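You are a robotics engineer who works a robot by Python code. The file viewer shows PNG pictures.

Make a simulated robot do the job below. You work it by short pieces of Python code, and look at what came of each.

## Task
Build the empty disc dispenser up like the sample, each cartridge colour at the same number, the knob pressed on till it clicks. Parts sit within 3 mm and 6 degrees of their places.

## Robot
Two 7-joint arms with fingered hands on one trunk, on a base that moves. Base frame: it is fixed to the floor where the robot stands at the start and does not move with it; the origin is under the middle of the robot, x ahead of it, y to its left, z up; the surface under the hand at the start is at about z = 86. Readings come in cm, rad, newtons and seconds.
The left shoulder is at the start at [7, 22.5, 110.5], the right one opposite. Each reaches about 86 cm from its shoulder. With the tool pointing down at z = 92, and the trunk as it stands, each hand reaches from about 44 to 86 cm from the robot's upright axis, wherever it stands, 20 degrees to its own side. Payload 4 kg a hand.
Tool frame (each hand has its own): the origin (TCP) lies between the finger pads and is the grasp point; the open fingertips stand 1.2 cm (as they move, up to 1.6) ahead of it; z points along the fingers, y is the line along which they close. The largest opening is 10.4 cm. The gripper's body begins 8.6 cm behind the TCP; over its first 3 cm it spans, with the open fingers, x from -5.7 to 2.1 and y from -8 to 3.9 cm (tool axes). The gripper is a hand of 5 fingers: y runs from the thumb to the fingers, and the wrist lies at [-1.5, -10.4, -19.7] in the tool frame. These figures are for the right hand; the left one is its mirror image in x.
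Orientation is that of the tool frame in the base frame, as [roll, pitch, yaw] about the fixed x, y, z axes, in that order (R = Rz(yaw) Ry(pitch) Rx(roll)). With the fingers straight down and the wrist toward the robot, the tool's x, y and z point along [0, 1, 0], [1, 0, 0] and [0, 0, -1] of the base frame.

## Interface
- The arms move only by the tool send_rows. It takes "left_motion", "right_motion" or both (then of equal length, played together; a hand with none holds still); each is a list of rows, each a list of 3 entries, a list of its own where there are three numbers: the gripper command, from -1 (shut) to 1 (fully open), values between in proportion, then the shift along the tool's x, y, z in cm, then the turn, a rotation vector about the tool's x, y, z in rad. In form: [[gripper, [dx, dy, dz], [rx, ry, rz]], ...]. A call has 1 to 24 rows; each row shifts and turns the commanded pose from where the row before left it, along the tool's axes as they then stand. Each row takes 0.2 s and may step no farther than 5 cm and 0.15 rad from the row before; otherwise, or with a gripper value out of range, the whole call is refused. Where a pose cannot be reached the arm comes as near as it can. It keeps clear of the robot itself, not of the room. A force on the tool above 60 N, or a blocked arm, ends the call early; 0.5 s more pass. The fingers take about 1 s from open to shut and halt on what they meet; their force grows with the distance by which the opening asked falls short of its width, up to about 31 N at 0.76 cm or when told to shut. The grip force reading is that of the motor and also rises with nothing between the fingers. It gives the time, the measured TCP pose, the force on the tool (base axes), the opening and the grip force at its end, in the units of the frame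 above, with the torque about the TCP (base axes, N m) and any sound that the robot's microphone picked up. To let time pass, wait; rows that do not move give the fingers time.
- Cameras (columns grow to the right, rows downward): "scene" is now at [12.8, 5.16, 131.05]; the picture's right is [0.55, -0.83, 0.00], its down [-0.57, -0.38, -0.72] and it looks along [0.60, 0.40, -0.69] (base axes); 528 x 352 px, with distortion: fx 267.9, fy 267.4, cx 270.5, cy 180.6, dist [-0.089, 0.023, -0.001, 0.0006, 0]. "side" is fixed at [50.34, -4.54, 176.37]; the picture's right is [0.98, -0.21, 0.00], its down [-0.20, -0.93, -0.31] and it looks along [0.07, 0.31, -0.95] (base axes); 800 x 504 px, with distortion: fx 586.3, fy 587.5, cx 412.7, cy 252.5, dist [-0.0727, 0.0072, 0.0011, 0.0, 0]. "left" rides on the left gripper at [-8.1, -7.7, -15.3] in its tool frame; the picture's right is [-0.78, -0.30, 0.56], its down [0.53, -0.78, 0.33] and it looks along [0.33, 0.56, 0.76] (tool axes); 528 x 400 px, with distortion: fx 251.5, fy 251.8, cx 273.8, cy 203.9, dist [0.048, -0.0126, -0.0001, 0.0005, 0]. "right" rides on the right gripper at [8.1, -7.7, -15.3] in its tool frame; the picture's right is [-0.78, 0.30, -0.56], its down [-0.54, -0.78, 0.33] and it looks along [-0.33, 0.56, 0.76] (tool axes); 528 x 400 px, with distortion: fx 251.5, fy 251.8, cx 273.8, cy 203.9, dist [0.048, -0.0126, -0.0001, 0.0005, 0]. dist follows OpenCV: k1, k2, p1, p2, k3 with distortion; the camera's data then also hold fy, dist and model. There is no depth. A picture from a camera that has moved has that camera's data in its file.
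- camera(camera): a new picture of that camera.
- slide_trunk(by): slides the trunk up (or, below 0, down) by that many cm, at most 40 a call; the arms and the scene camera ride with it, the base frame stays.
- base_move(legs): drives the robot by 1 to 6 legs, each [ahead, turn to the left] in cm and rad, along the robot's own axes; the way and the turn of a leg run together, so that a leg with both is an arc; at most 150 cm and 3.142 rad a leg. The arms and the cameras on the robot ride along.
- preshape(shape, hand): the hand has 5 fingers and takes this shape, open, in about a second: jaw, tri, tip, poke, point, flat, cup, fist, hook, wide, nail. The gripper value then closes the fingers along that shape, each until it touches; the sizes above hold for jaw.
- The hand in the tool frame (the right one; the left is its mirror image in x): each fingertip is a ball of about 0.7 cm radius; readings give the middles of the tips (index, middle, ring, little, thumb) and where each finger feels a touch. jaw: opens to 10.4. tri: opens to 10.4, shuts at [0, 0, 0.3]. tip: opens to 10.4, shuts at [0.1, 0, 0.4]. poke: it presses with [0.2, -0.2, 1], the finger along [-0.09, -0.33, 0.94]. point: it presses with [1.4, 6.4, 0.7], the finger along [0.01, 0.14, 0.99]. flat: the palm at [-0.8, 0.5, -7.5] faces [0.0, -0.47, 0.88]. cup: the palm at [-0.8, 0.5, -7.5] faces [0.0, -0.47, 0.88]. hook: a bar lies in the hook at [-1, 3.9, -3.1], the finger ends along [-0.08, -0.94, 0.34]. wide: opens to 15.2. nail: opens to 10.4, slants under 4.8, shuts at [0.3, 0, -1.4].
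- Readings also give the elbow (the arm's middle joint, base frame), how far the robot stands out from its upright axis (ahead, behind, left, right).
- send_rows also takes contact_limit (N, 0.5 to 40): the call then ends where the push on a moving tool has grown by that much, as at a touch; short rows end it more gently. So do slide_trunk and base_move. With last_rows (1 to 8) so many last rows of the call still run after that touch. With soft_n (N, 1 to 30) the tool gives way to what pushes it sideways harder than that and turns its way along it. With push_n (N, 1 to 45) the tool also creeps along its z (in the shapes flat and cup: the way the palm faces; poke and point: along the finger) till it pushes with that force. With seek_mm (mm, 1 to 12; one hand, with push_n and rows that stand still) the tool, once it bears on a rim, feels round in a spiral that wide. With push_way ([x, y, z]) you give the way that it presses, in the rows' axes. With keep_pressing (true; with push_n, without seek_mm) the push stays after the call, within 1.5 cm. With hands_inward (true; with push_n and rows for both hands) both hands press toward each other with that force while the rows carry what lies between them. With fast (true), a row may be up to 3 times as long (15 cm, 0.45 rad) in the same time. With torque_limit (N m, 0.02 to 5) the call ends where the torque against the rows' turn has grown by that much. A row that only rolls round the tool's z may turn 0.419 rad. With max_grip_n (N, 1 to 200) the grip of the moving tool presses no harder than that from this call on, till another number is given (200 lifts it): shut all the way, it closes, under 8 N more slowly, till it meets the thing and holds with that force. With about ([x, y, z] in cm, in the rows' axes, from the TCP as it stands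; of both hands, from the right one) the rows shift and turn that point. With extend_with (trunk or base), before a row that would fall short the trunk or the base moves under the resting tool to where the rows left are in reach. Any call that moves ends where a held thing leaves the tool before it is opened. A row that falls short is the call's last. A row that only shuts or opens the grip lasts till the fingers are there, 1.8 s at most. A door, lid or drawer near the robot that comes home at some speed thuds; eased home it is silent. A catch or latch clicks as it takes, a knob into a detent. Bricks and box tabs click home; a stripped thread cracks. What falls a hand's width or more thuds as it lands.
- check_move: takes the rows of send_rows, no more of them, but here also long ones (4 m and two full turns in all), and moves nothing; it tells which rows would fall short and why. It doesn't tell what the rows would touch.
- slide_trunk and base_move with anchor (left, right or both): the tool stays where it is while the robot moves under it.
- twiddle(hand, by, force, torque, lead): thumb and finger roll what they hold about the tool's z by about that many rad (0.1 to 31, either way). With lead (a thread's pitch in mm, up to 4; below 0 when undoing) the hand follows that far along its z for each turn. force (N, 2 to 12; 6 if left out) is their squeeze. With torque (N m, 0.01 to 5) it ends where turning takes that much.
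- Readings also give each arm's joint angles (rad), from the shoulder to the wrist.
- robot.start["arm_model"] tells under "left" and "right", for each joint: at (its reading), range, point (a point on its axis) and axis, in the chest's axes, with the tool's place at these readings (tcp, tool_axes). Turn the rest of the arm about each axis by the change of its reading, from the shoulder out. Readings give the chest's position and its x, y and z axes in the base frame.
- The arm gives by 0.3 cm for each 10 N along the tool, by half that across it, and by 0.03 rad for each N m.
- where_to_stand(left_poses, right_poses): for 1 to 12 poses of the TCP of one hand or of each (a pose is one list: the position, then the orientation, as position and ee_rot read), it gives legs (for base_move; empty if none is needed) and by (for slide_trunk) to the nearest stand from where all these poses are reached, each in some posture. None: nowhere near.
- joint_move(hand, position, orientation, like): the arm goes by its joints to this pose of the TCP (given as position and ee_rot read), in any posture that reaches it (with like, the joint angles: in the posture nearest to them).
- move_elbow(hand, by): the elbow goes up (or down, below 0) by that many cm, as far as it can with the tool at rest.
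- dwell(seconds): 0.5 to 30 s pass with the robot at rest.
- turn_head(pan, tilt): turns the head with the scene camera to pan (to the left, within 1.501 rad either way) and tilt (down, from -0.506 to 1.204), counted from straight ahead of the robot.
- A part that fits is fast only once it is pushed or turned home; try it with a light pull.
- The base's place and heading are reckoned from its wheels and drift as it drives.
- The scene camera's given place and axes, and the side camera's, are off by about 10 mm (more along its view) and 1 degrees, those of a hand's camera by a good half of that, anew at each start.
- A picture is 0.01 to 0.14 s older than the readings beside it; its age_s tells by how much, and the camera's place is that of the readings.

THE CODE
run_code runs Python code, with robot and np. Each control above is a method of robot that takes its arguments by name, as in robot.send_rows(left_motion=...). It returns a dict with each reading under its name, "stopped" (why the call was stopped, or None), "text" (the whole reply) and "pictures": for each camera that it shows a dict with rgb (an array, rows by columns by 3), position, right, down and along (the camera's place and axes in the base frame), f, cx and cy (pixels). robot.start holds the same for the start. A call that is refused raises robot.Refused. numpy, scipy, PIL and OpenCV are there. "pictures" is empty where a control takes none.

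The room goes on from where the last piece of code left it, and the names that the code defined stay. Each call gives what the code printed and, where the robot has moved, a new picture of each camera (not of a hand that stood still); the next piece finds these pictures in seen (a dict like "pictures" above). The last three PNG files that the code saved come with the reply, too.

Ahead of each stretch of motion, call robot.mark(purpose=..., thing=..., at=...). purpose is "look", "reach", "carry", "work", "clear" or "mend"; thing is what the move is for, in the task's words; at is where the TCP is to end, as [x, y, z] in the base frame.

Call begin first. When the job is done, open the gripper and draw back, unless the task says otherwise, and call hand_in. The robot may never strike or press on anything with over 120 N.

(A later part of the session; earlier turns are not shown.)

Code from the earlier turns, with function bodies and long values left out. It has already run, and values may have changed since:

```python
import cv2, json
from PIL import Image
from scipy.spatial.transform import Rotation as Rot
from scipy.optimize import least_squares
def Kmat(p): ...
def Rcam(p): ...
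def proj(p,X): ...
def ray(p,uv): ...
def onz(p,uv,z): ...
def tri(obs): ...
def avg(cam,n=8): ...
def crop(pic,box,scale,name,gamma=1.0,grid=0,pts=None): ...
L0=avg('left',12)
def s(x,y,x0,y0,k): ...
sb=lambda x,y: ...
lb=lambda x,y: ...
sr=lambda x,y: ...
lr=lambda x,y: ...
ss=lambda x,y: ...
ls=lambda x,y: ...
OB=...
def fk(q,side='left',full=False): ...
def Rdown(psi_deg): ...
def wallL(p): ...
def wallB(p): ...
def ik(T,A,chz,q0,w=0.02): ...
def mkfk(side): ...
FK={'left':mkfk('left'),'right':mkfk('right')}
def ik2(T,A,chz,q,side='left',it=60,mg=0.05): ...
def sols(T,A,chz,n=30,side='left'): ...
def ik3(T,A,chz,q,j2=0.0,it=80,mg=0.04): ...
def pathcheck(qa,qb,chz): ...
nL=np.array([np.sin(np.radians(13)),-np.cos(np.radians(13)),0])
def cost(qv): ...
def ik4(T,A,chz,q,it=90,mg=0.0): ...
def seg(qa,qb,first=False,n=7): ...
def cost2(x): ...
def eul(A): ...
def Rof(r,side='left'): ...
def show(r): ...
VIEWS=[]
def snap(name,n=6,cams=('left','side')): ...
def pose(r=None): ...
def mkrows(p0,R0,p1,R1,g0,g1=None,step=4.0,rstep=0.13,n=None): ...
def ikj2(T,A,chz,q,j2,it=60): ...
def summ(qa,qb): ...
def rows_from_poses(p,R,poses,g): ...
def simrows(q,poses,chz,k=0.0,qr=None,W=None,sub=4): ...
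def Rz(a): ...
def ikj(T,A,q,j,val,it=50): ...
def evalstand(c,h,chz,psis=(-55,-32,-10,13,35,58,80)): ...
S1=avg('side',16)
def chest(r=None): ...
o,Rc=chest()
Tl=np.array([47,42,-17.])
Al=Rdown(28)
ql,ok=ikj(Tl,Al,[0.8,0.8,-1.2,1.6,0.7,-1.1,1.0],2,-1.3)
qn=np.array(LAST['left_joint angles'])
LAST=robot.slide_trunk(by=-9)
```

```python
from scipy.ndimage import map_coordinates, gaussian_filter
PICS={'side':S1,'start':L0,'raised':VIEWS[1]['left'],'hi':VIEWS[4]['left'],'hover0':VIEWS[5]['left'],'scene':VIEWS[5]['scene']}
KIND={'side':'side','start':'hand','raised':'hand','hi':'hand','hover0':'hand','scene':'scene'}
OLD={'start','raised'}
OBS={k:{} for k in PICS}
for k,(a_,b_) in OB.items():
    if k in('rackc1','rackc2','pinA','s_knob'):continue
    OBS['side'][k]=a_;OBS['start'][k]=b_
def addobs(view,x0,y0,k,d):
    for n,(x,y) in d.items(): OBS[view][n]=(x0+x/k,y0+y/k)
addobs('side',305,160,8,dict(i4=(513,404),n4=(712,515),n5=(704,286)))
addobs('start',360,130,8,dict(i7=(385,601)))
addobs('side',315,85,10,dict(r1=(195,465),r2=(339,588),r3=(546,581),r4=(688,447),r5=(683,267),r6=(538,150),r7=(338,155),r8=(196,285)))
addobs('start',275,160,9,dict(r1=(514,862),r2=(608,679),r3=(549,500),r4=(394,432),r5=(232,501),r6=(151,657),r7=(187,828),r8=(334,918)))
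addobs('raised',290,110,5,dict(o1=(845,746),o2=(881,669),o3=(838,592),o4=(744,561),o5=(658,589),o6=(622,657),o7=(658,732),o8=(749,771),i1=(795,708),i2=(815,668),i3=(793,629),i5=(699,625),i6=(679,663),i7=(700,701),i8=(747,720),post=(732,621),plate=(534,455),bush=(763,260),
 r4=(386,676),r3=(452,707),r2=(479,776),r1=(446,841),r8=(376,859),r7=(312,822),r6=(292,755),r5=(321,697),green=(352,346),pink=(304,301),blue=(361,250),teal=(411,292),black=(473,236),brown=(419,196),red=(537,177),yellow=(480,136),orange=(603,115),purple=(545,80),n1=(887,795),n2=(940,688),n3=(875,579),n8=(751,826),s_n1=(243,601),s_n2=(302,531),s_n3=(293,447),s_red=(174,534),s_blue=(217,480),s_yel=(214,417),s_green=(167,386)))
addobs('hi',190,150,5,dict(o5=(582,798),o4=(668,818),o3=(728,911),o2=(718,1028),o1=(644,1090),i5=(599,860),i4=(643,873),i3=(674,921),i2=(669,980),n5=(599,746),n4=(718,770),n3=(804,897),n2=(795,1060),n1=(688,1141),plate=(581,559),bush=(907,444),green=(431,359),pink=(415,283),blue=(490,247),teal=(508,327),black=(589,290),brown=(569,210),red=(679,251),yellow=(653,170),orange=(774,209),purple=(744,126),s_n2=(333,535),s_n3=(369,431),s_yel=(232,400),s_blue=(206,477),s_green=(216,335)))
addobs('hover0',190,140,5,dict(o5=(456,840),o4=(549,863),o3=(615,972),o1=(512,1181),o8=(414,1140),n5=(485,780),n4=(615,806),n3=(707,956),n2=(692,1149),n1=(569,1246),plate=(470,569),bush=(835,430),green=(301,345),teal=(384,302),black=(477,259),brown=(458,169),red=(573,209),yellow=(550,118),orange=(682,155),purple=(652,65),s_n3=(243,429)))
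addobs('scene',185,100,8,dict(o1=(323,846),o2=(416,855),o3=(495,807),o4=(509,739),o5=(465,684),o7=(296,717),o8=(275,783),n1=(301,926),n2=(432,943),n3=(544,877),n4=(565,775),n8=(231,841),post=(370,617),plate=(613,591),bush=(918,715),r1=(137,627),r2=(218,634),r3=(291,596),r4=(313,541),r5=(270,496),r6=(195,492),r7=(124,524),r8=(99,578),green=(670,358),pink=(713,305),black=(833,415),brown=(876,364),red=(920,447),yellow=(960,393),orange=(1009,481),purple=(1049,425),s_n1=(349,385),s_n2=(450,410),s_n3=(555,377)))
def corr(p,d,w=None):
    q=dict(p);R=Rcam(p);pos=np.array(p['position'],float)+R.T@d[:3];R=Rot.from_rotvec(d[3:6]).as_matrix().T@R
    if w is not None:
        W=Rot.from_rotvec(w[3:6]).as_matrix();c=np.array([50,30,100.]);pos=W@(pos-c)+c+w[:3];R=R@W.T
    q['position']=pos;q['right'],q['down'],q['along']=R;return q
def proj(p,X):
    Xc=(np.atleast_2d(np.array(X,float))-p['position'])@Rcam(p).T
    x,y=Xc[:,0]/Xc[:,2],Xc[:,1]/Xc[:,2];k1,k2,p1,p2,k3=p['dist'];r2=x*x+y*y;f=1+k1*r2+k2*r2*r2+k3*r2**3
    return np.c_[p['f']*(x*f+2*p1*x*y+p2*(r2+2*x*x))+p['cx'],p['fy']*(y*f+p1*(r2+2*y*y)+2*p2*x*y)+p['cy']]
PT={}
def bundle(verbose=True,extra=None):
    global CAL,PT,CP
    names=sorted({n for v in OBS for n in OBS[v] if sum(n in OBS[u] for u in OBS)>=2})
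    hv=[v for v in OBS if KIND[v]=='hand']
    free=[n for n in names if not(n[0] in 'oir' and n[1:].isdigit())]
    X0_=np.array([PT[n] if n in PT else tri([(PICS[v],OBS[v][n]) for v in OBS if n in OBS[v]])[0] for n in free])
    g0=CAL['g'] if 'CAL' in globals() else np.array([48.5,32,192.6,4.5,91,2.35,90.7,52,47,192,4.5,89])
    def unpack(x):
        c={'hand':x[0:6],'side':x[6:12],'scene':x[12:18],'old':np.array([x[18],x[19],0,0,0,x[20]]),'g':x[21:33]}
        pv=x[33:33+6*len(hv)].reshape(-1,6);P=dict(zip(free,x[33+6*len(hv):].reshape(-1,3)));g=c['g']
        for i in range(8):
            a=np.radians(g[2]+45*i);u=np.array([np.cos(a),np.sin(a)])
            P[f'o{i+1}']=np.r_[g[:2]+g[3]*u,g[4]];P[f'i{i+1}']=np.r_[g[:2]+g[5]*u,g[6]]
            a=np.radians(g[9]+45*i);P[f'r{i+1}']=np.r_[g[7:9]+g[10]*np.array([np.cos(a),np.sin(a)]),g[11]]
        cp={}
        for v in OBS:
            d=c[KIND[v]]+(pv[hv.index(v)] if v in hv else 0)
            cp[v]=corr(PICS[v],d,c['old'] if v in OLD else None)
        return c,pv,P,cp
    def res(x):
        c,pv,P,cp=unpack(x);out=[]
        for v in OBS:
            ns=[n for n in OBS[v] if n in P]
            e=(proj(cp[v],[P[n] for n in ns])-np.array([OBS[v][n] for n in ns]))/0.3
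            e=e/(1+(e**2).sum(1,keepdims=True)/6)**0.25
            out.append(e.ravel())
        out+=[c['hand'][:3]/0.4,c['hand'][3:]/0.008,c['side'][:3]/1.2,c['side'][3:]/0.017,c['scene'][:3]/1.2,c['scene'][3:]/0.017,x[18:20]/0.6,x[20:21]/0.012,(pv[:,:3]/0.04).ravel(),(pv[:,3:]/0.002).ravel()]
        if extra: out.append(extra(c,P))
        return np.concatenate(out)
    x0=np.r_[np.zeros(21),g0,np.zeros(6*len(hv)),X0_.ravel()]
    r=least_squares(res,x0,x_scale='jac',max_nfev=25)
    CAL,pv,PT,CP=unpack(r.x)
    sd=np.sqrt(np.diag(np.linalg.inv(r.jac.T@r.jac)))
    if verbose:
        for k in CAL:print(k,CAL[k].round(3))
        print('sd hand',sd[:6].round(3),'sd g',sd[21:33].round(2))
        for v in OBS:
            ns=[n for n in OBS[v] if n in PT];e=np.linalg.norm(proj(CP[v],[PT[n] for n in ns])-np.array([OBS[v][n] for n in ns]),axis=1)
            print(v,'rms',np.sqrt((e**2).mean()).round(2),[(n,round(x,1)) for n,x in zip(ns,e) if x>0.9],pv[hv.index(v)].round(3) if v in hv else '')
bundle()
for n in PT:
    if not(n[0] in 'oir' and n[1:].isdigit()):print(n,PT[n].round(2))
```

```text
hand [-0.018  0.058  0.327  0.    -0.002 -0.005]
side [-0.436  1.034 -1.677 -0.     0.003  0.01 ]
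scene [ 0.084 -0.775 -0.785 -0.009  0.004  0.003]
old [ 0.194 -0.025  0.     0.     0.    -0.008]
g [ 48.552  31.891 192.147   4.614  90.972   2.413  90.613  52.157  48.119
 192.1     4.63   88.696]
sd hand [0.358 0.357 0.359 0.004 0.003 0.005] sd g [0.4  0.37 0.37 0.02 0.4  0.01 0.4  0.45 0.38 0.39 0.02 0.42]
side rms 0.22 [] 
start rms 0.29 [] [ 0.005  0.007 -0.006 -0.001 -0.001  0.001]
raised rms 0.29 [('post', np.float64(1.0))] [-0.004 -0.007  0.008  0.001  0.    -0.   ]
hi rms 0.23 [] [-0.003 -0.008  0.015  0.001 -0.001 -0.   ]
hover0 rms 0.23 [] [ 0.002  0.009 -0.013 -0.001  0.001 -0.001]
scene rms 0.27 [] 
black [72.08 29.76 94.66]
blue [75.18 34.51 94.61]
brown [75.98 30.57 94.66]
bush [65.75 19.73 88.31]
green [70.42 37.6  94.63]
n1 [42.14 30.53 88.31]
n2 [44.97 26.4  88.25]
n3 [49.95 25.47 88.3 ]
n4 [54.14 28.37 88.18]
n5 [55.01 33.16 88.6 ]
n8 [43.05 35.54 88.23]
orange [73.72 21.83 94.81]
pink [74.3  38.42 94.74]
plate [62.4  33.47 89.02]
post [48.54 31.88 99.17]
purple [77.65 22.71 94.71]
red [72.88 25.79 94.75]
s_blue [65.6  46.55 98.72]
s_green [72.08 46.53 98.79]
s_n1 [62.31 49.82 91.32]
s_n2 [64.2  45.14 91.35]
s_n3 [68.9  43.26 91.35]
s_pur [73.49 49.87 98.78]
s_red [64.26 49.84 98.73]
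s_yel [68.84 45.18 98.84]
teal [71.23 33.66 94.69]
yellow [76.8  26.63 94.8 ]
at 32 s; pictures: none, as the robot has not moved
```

```python
def circ(c,r,n=72,a0=0,a1=360):
    a=np.radians(np.linspace(a0,a1,n,endpoint=(a1-a0<360)));return np.array(c,float)+r*np.c_[np.cos(a),np.sin(a),0*a]
def overlay(p,center,half,scale,circles,name=None,gamma=0.7,pts=None,lines=()):
    u,v=proj(p,center)[0] if len(center)==3 else center
    box=(int(u-half),int(v-half),int(u+half),int(v+half))
    im=crop(p,box,scale,None,gamma,10,pts=None if pts is None else proj(p,pts))
    for c,r in circles:
        uv=(proj(p,circ(c,r,36 if r<1.5 else 90))-box[:2])*scale
        for x,y in uv: cv2.circle(im,(int(x*16),int(y*16)),14,(255,40,40),-1,cv2.LINE_AA,4)
    for a_,b_ in lines:
        uv=(proj(p,np.linspace(a_,b_,14))-box[:2])*scale
        for x,y in uv: cv2.circle(im,(int(x*16),int(y*16)),14,(255,255,0),-1,cv2.LINE_AA,4)
    if name:Image.fromarray(im).save(name)
    return im
def tile(ims,name,cols=None):
    cols=cols or len(ims);h=max(i.shape[0] for i in ims);w=max(i.shape[1] for i in ims);rows=-(-len(ims)//cols)
    out=np.zeros((h*rows,w*cols,3),np.uint8)
    for k,i in enumerate(ims):out[(k//cols)*h:(k//cols)*h+i.shape[0],(k%cols)*w:(k%cols)*w+i.shape[1]]=i
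    Image.fromarray(out).save(name)
rc=np.r_[CAL['g'][7:9],CAL['g'][11]]
cs=[(rc,5.95),(rc,3.15),(rc-[0,0,0.6],5.95)]+[(PT[f'r{i}'],0.75) for i in range(1,9)]
tile([overlay(CP[v],rc,h,600/2/h,cs) for v,h in (('side',42),('start',42),('scene',22))],'a.png')
sc=np.array([68.88,49.85,0]);z=lambda h:sc+[0,0,h]
cs=[(z(91.35),7.4),(z(94.7),5.95),(z(96.9),3.5),(z(104),1.65)]
tile([overlay(CP[v],z(96),h,700/2/h,cs) for v,h in (('side',52),('start',52),('scene',26),('hi',40))],'b.png',2)
```

```text
at 32 s; pictures: a.png, b.png
```

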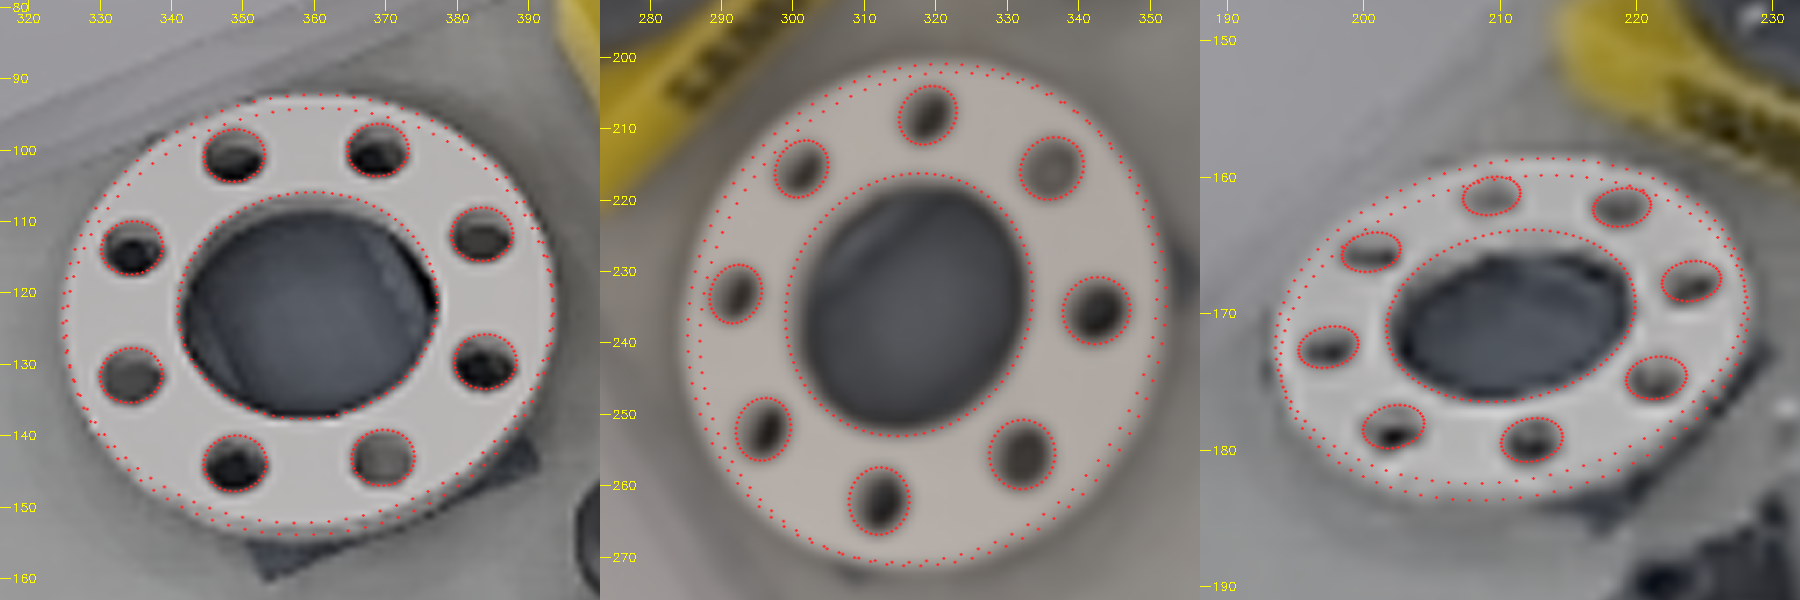

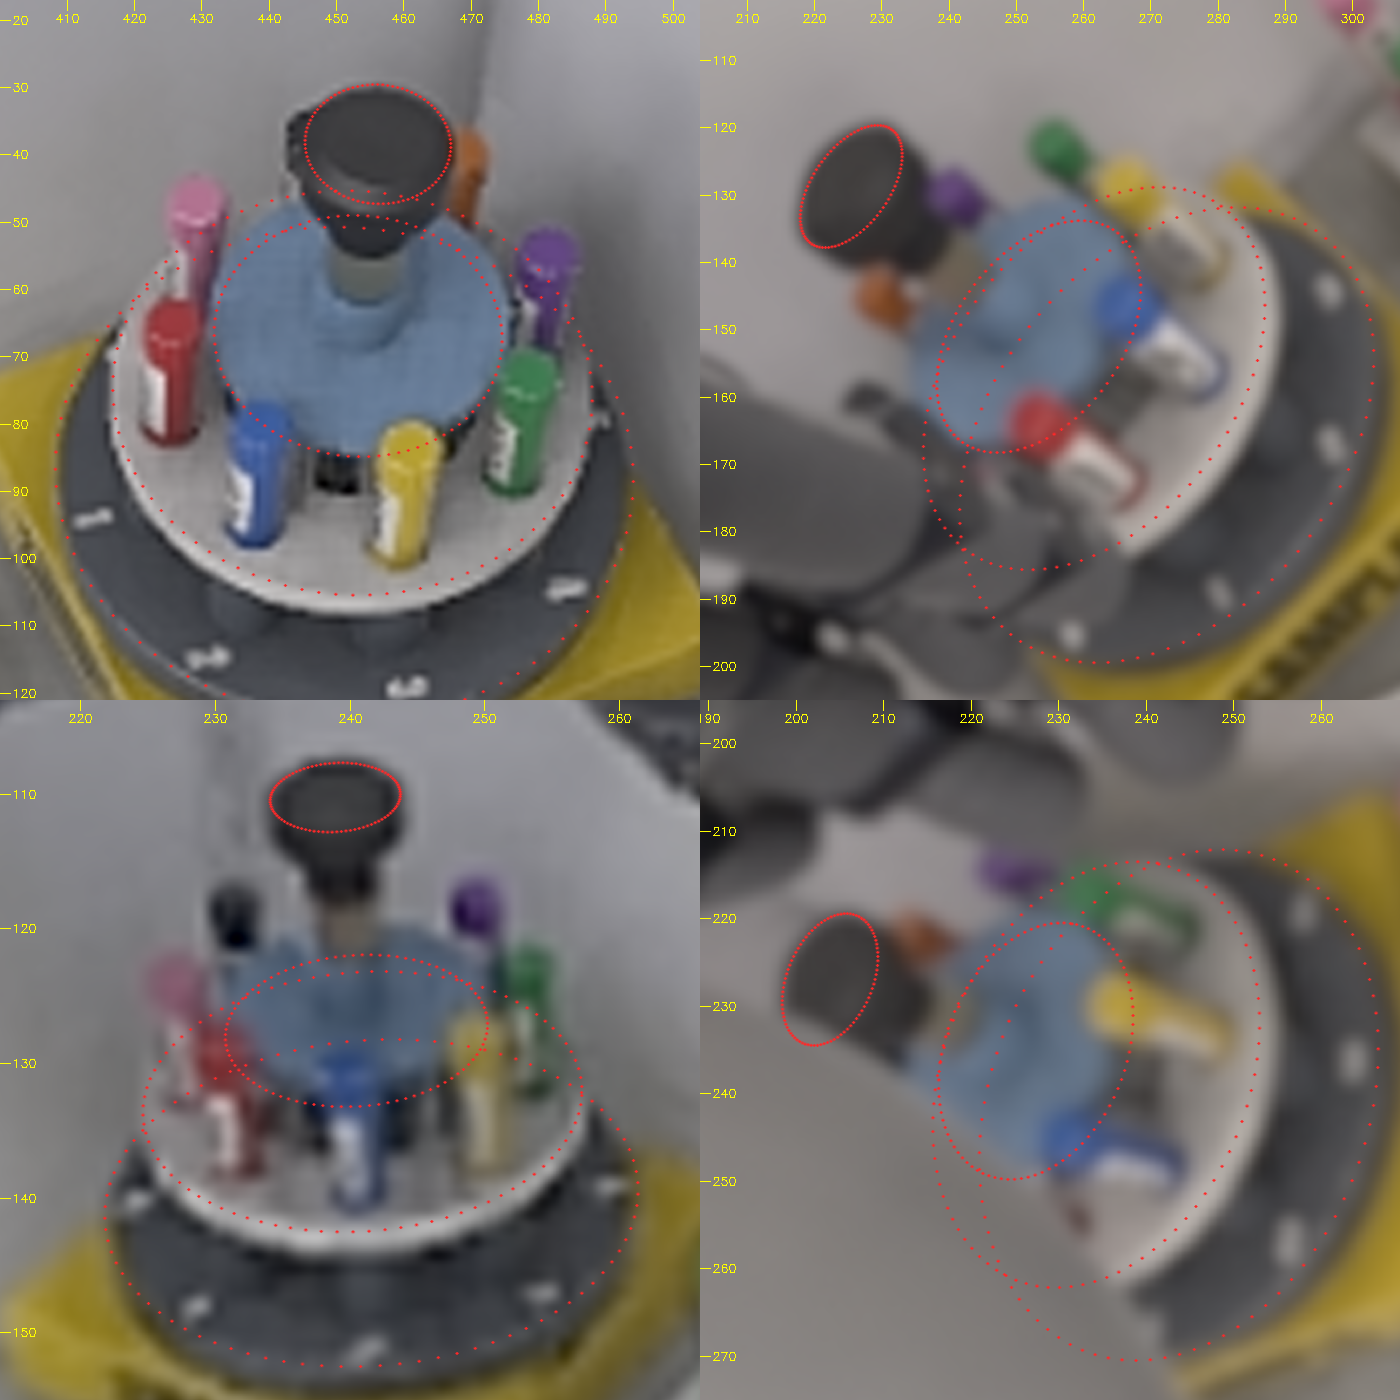

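```python
Sc=CP['side']
print('wall line',onz(Sc,[(300,113),(390,76),(520,132),(570,215)],86.7).round(1))
print('yellow top',onz(Sc,[ss(33,495),ss(361,1101),ss(1057,819)],90.3).round(1))
print(tri([(Sc,ss(361,1101)),(CP['start'],ls(1063,513))]),tri([(Sc,ss(366,1168)),(CP['start'],ls(1108,572))]))
def tipsov(p,r,name=None,box=(150,110,350,400),scale=4.5,gamma=0.7):
    P_,R_=pose(r);im=crop(p,box,scale,None,gamma,20)
    for t in r['left_fingertips']:
        X=P_+R_@t;d=X-p['position'];d/=np.linalg.norm(d);u=np.cross(d,[0,0,1.]);u/=np.linalg.norm(u);w=np.cross(d,u)
        a=np.linspace(0,2*np.pi,30);uv=(proj(p,X+0.7*(np.outer(np.cos(a),u)+np.outer(np.sin(a),w)))-box[:2])*scale
        for x,y in uv: cv2.circle(im,(int(x*16),int(y*16)),16,(255,40,40),-1,cv2.LINE_AA,4)
    if name:Image.fromarray(im).save(name)
    return im
tipsov(CP['hi'],VIEWS[4]['r'],'a.png')
ims=[]
for vi,box in ((0,(205,0,345,100)),(2,(360,15,500,145)),(3,(385,0,525,110))):
    p=dict(Sc);p['rgb']=VIEWS[vi]['side']['rgb'];p=corr(p,np.zeros(6),-CAL['old']);ims.append(tipsov(p,VIEWS[vi]['r'],None,box,6))
tile(ims,'b.png',2)
```

```text
wall line [[42.2 53.4 86.7]
 [59.5 57.4 86.7]
 [79.5 41.1 86.7]
 [83.3 24.1 86.7]]
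yellow top [[59.8 55.  90.3]
 [63.  40.6 90.3]
 [77.4 43.6 90.3]]
(array([63.09599089, 40.93766483, 89.57500326]), [0.02, 0.02]) (array([63.31389283, 41.05352102, 86.7142504 ]), [0.01, 0.01])
at 32 s; pictures: a.png, b.png
```

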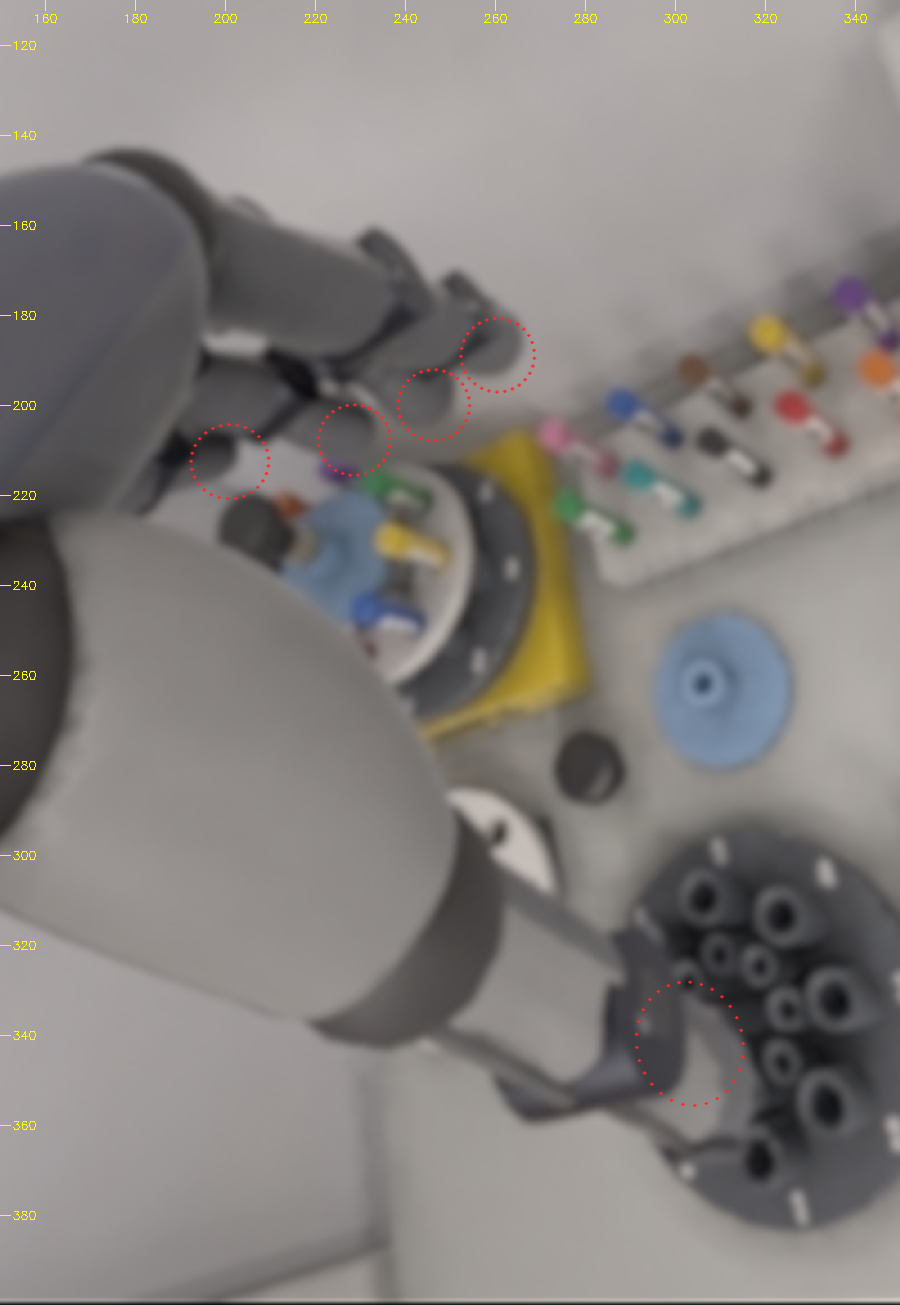

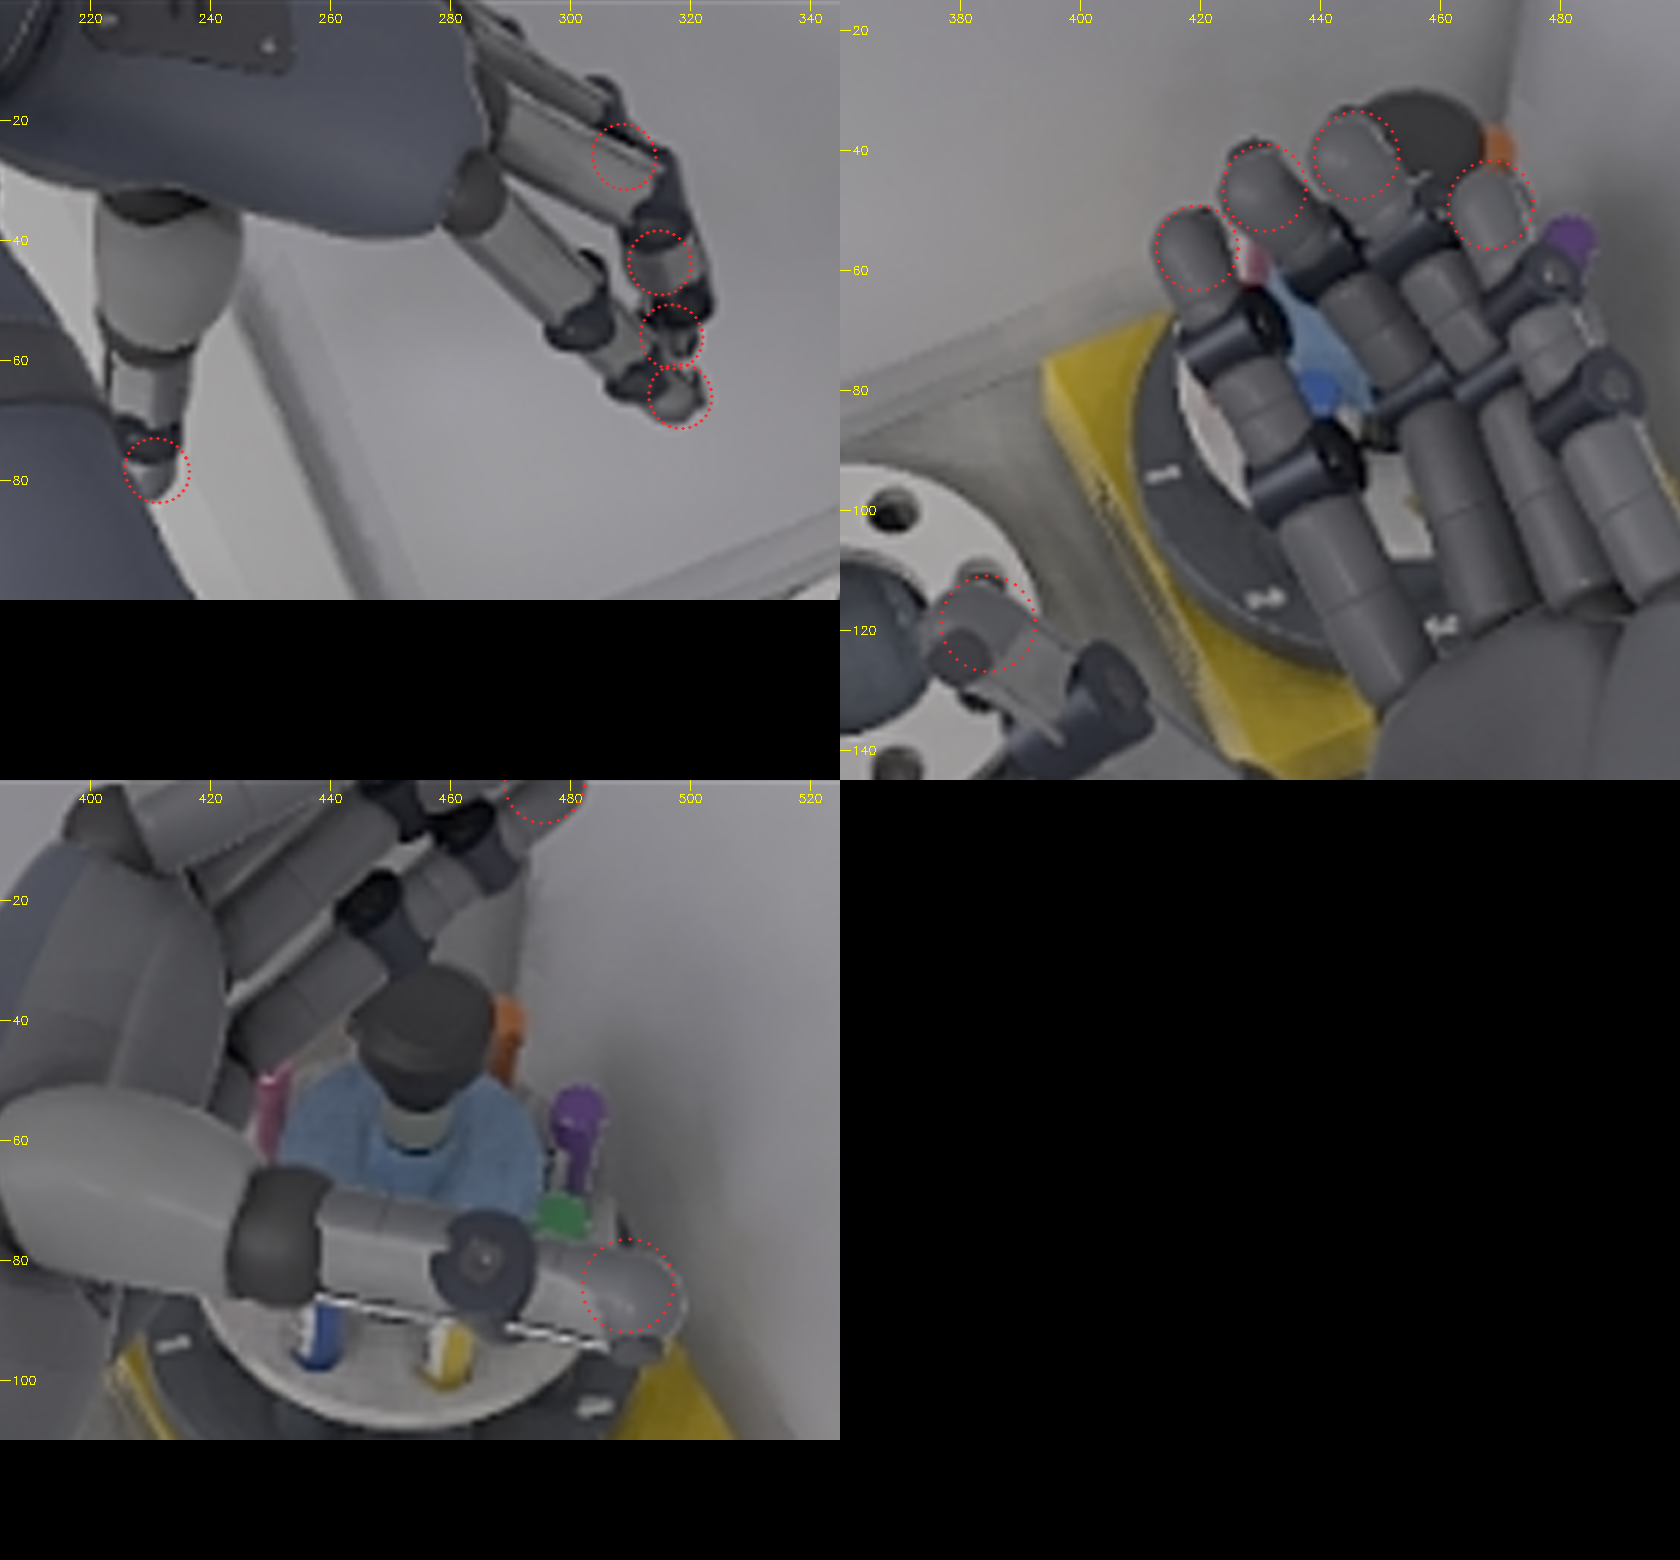

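```python
def wallL(p):
    return (np.array(p)[:2]-np.array([42.2,53.4]))@nL[:2]
def psi_of(R): return np.degrees(np.arctan2(R[1,1],R[0,1]))
G=1.0
def smooth_path(p0,R0,wps,step=3.5,rstep=0.12,ease=True):
    # wps: list of (pos,R); polyline resampled with gentle start and end
    P=[np.array(p0,float)]+[np.array(w[0],float) for w in wps];Rs=[R0]+[w[1] for w in wps]
    L=[max(np.linalg.norm(P[i+1]-P[i])/step,np.linalg.norm(Rot.from_matrix(Rs[i].T@Rs[i+1]).as_rotvec())/rstep,1e-3) for i in range(len(wps))]
    out=[]
    for i,l in enumerate(L):
        n=int(np.ceil(l));rv=Rot.from_matrix(Rs[i].T@Rs[i+1]).as_rotvec()
        ts=list(np.arange(1,n+1)/n)
        if ease and i==len(L)-1 and l>0.6: ts=ts[:-1]+[1-0.3/n,1.0]
        for t in ts: out.append((P[i]+(P[i+1]-P[i])*t,Rs[i]@Rot.from_rotvec(rv*t).as_matrix()))
    return out
def go(wps,g=None,step=3.5,rstep=0.12,hold=0,ease=True,start=None,quiet=False,**kw):
    global LAST,G,CMD
    p,R=start if start is not None else pose()
    ps=smooth_path(p,R,wps,step,rstep,ease);g1=G if g is None else g
    gs=np.linspace(G,g1,len(ps)+1)[1:]
    rows=rows_from_poses(p,R,ps,gs)+[[float(g1),[0,0,0],[0,0,0]]]*hold
    assert len(rows)<=24,len(rows)
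    LAST=robot.send_rows(left_motion=rows,**kw);G=g1
    if not quiet: show(LAST)
    pe,Re=pose();print('  err',(pe-np.array(wps[-1][0])).round(2),np.degrees(Rot.from_matrix(Re@wps[-1][1].T).as_rotvec()).round(2))
    return LAST
robot.mark(purpose='reach',thing='guide ring of the dispenser',at=[52.1,47.9,88.3])
LAST=robot.preshape(shape='wide',hand='left');print(LAST['left_opening'],LAST['left_fingertips'])
tg=(np.array([52.0,47.3,99.5]),Rdown(16))
p,R=pose();print(robot.check_move(left_motion=rows_from_poses(p,R,smooth_path(p,R,[tg]),0.85))['text'])
go([tg],g=0.85);print(LAST['left_fingertips'])
V=snap('ringhover',8,('left','side'))
```

```text
15.07 [[-0.6, 8.18, -1.4], [1.15, 8.14, -1.24], [2.75, 8.17, -1.58], [4.55, 7.38, -3.31], [-0.02, -8.28, -1.39]]
every row is in reach
left fingertips at the last pose, as now bent (base frame): [[60.0, 49.0, 100.8], [59.5, 50.6, 100.6], [59.1, 52.2, 101.0], [57.9, 53.7, 102.7], [44.0, 45.0, 100.8]]
t 35.7 stopped None pos [51.95, 47.42, 99.49] rot [3.141, 0.001, 1.848] F [-0.7, 0.0, -0.2] T [0.02, 0.0, -0.02] open 14.23 grip 0.1
  q [1.035, 1.733, -1.541, 1.415, 1.705, -0.447, 0.065] elbow [14.94, 37.29, 133.19] wall 9.6 chest [4.52, -17.25, 131.3]
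  err [-0.05  0.12 -0.01] [-0.05 -0.05 -0.12]
[[-0.62, 7.63, -1.09], [1.13, 7.82, -0.82], [2.68, 7.78, -1.15], [4.47, 7.3, -3.28], [-0.02, -7.84, -1.02]]
at 36 s; pictures: scene, left, side
```

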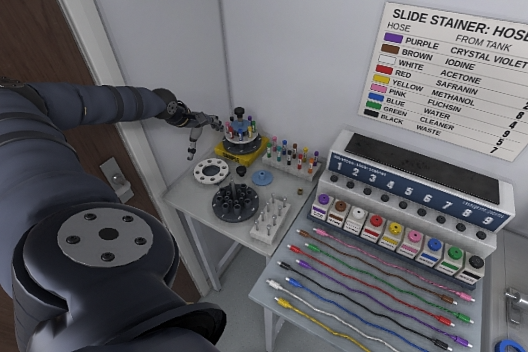

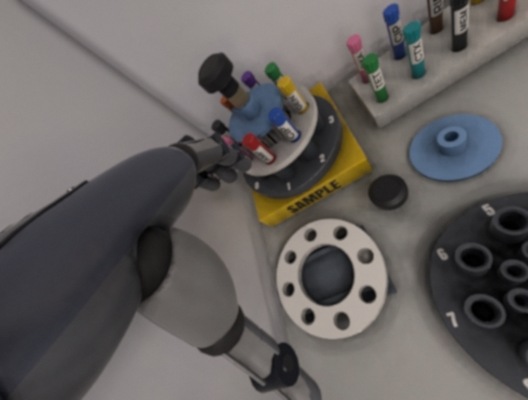

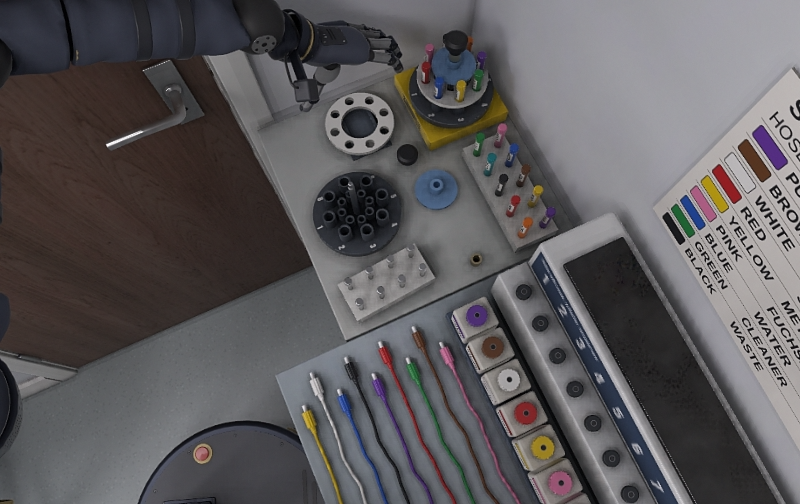

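```python
def hand(p): return corr(p,CAL['hand'])
def sidec(p): return corr(p,CAL['side'])
def fitcirc(p,C,r,pol,search=0.25,n=48,a0=0,a1=360,chan=None,fixr=False,iters=2,ret=False):
    # pol=+1: brighter outside. returns refined centre (same z), radius, rms
    g=p['rgb'].astype(float);g=g.mean(2) if chan is None else g@np.array(chan,float)
    C=np.array(C,float);a=np.radians(np.linspace(a0,a1,n,endpoint=False));U=np.c_[np.cos(a),np.sin(a),0*a]
    for it in range(iters):
        rs=np.linspace(r-search,r+search,41);X=C+rs[None,:,None]*U[:,None,:];uv=proj(p,X.reshape(-1,3))
        x0,y0=np.maximum(np.floor(uv.min(0)).astype(int)-6,0);x1,y1=np.ceil(uv.max(0)).astype(int)+7
        I=map_coordinates(g[y0:y1,x0:x1],[uv[:,1]-y0,uv[:,0]-x0],order=3,mode='nearest').reshape(n,-1)
        D=gaussian_filter(pol*np.gradient(I,axis=1),(0,1.5));k=D.argmax(1);w=D.max(1);ok=(k>1)&(k<39)&(w>0.15*np.median(np.abs(w)))
        E=C[:2]+rs[k][:,None]*U[:,:2]
        if ok.sum()<8: return C,r,9
        f=lambda x:(np.linalg.norm(E[ok]-x[:2],axis=1)-(r if fixr else x[2]))
        s_=least_squares(lambda x:np.r_[f(x),0.05*(x[2]-r)],[C[0],C[1],r],loss='soft_l1',f_scale=0.03)
        C=np.r_[s_.x[:2],C[2]];r=r if fixr else s_.x[2]
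    return C,r,float(np.sqrt((s_.fun**2).mean()))
H=hand(V['left']);rc=np.r_[CAL['g'][7:9],CAL['g'][11]]
for i in range(1,9):
    C,r_,e=fitcirc(H,PT[f'r{i}'],0.7,1);print(i,(C-PT[f'r{i}']).round(2),round(r_,2),round(e,3))
print(fitcirc(H,rc,3.15,1),fitcirc(H,rc,6.0,-1,0.3))
cs=[(rc,6.0),(rc,3.15)]+[(PT[f'r{i}'],0.75) for i in range(1,9)]+[(PT[f'o{i}'],0.7) for i in range(1,9)]+[(PT[f'i{i}'],0.4) for i in range(1,9)]
overlay(H,(395,265),135,4.5,cs,'a.png')
crop(H,(190,40,380,235),6.5,'b.png',0.65,20)
tipsov(H,LAST,'c.png',(150,110,350,400))
```

```text
1 [-0.23  0.02  0.  ] 0.77 0.019
2 [-0.24 -0.01  0.  ] 0.73 0.058
3 [-0.19  0.03  0.  ] 0.77 0.01
4 [-0.19  0.05  0.  ] 0.75 0.015
5 [-0.18  0.05  0.  ] 0.76 0.013
6 [-0.2   0.06  0.  ] 0.75 0.013
7 [-0.23  0.06  0.  ] 0.75 0.018
8 [-0.22  0.04  0.  ] 0.76 0.013
(array([51.94470662, 48.1577489 , 88.69642142]), np.float64(3.144330396209406), 0.028192670713436167) (array([51.94324333, 48.12602516, 88.69642142]), np.float64(6.0410058904154855), 0.03515517144090152)
at 36 s; pictures: a.png, b.png, c.png
```

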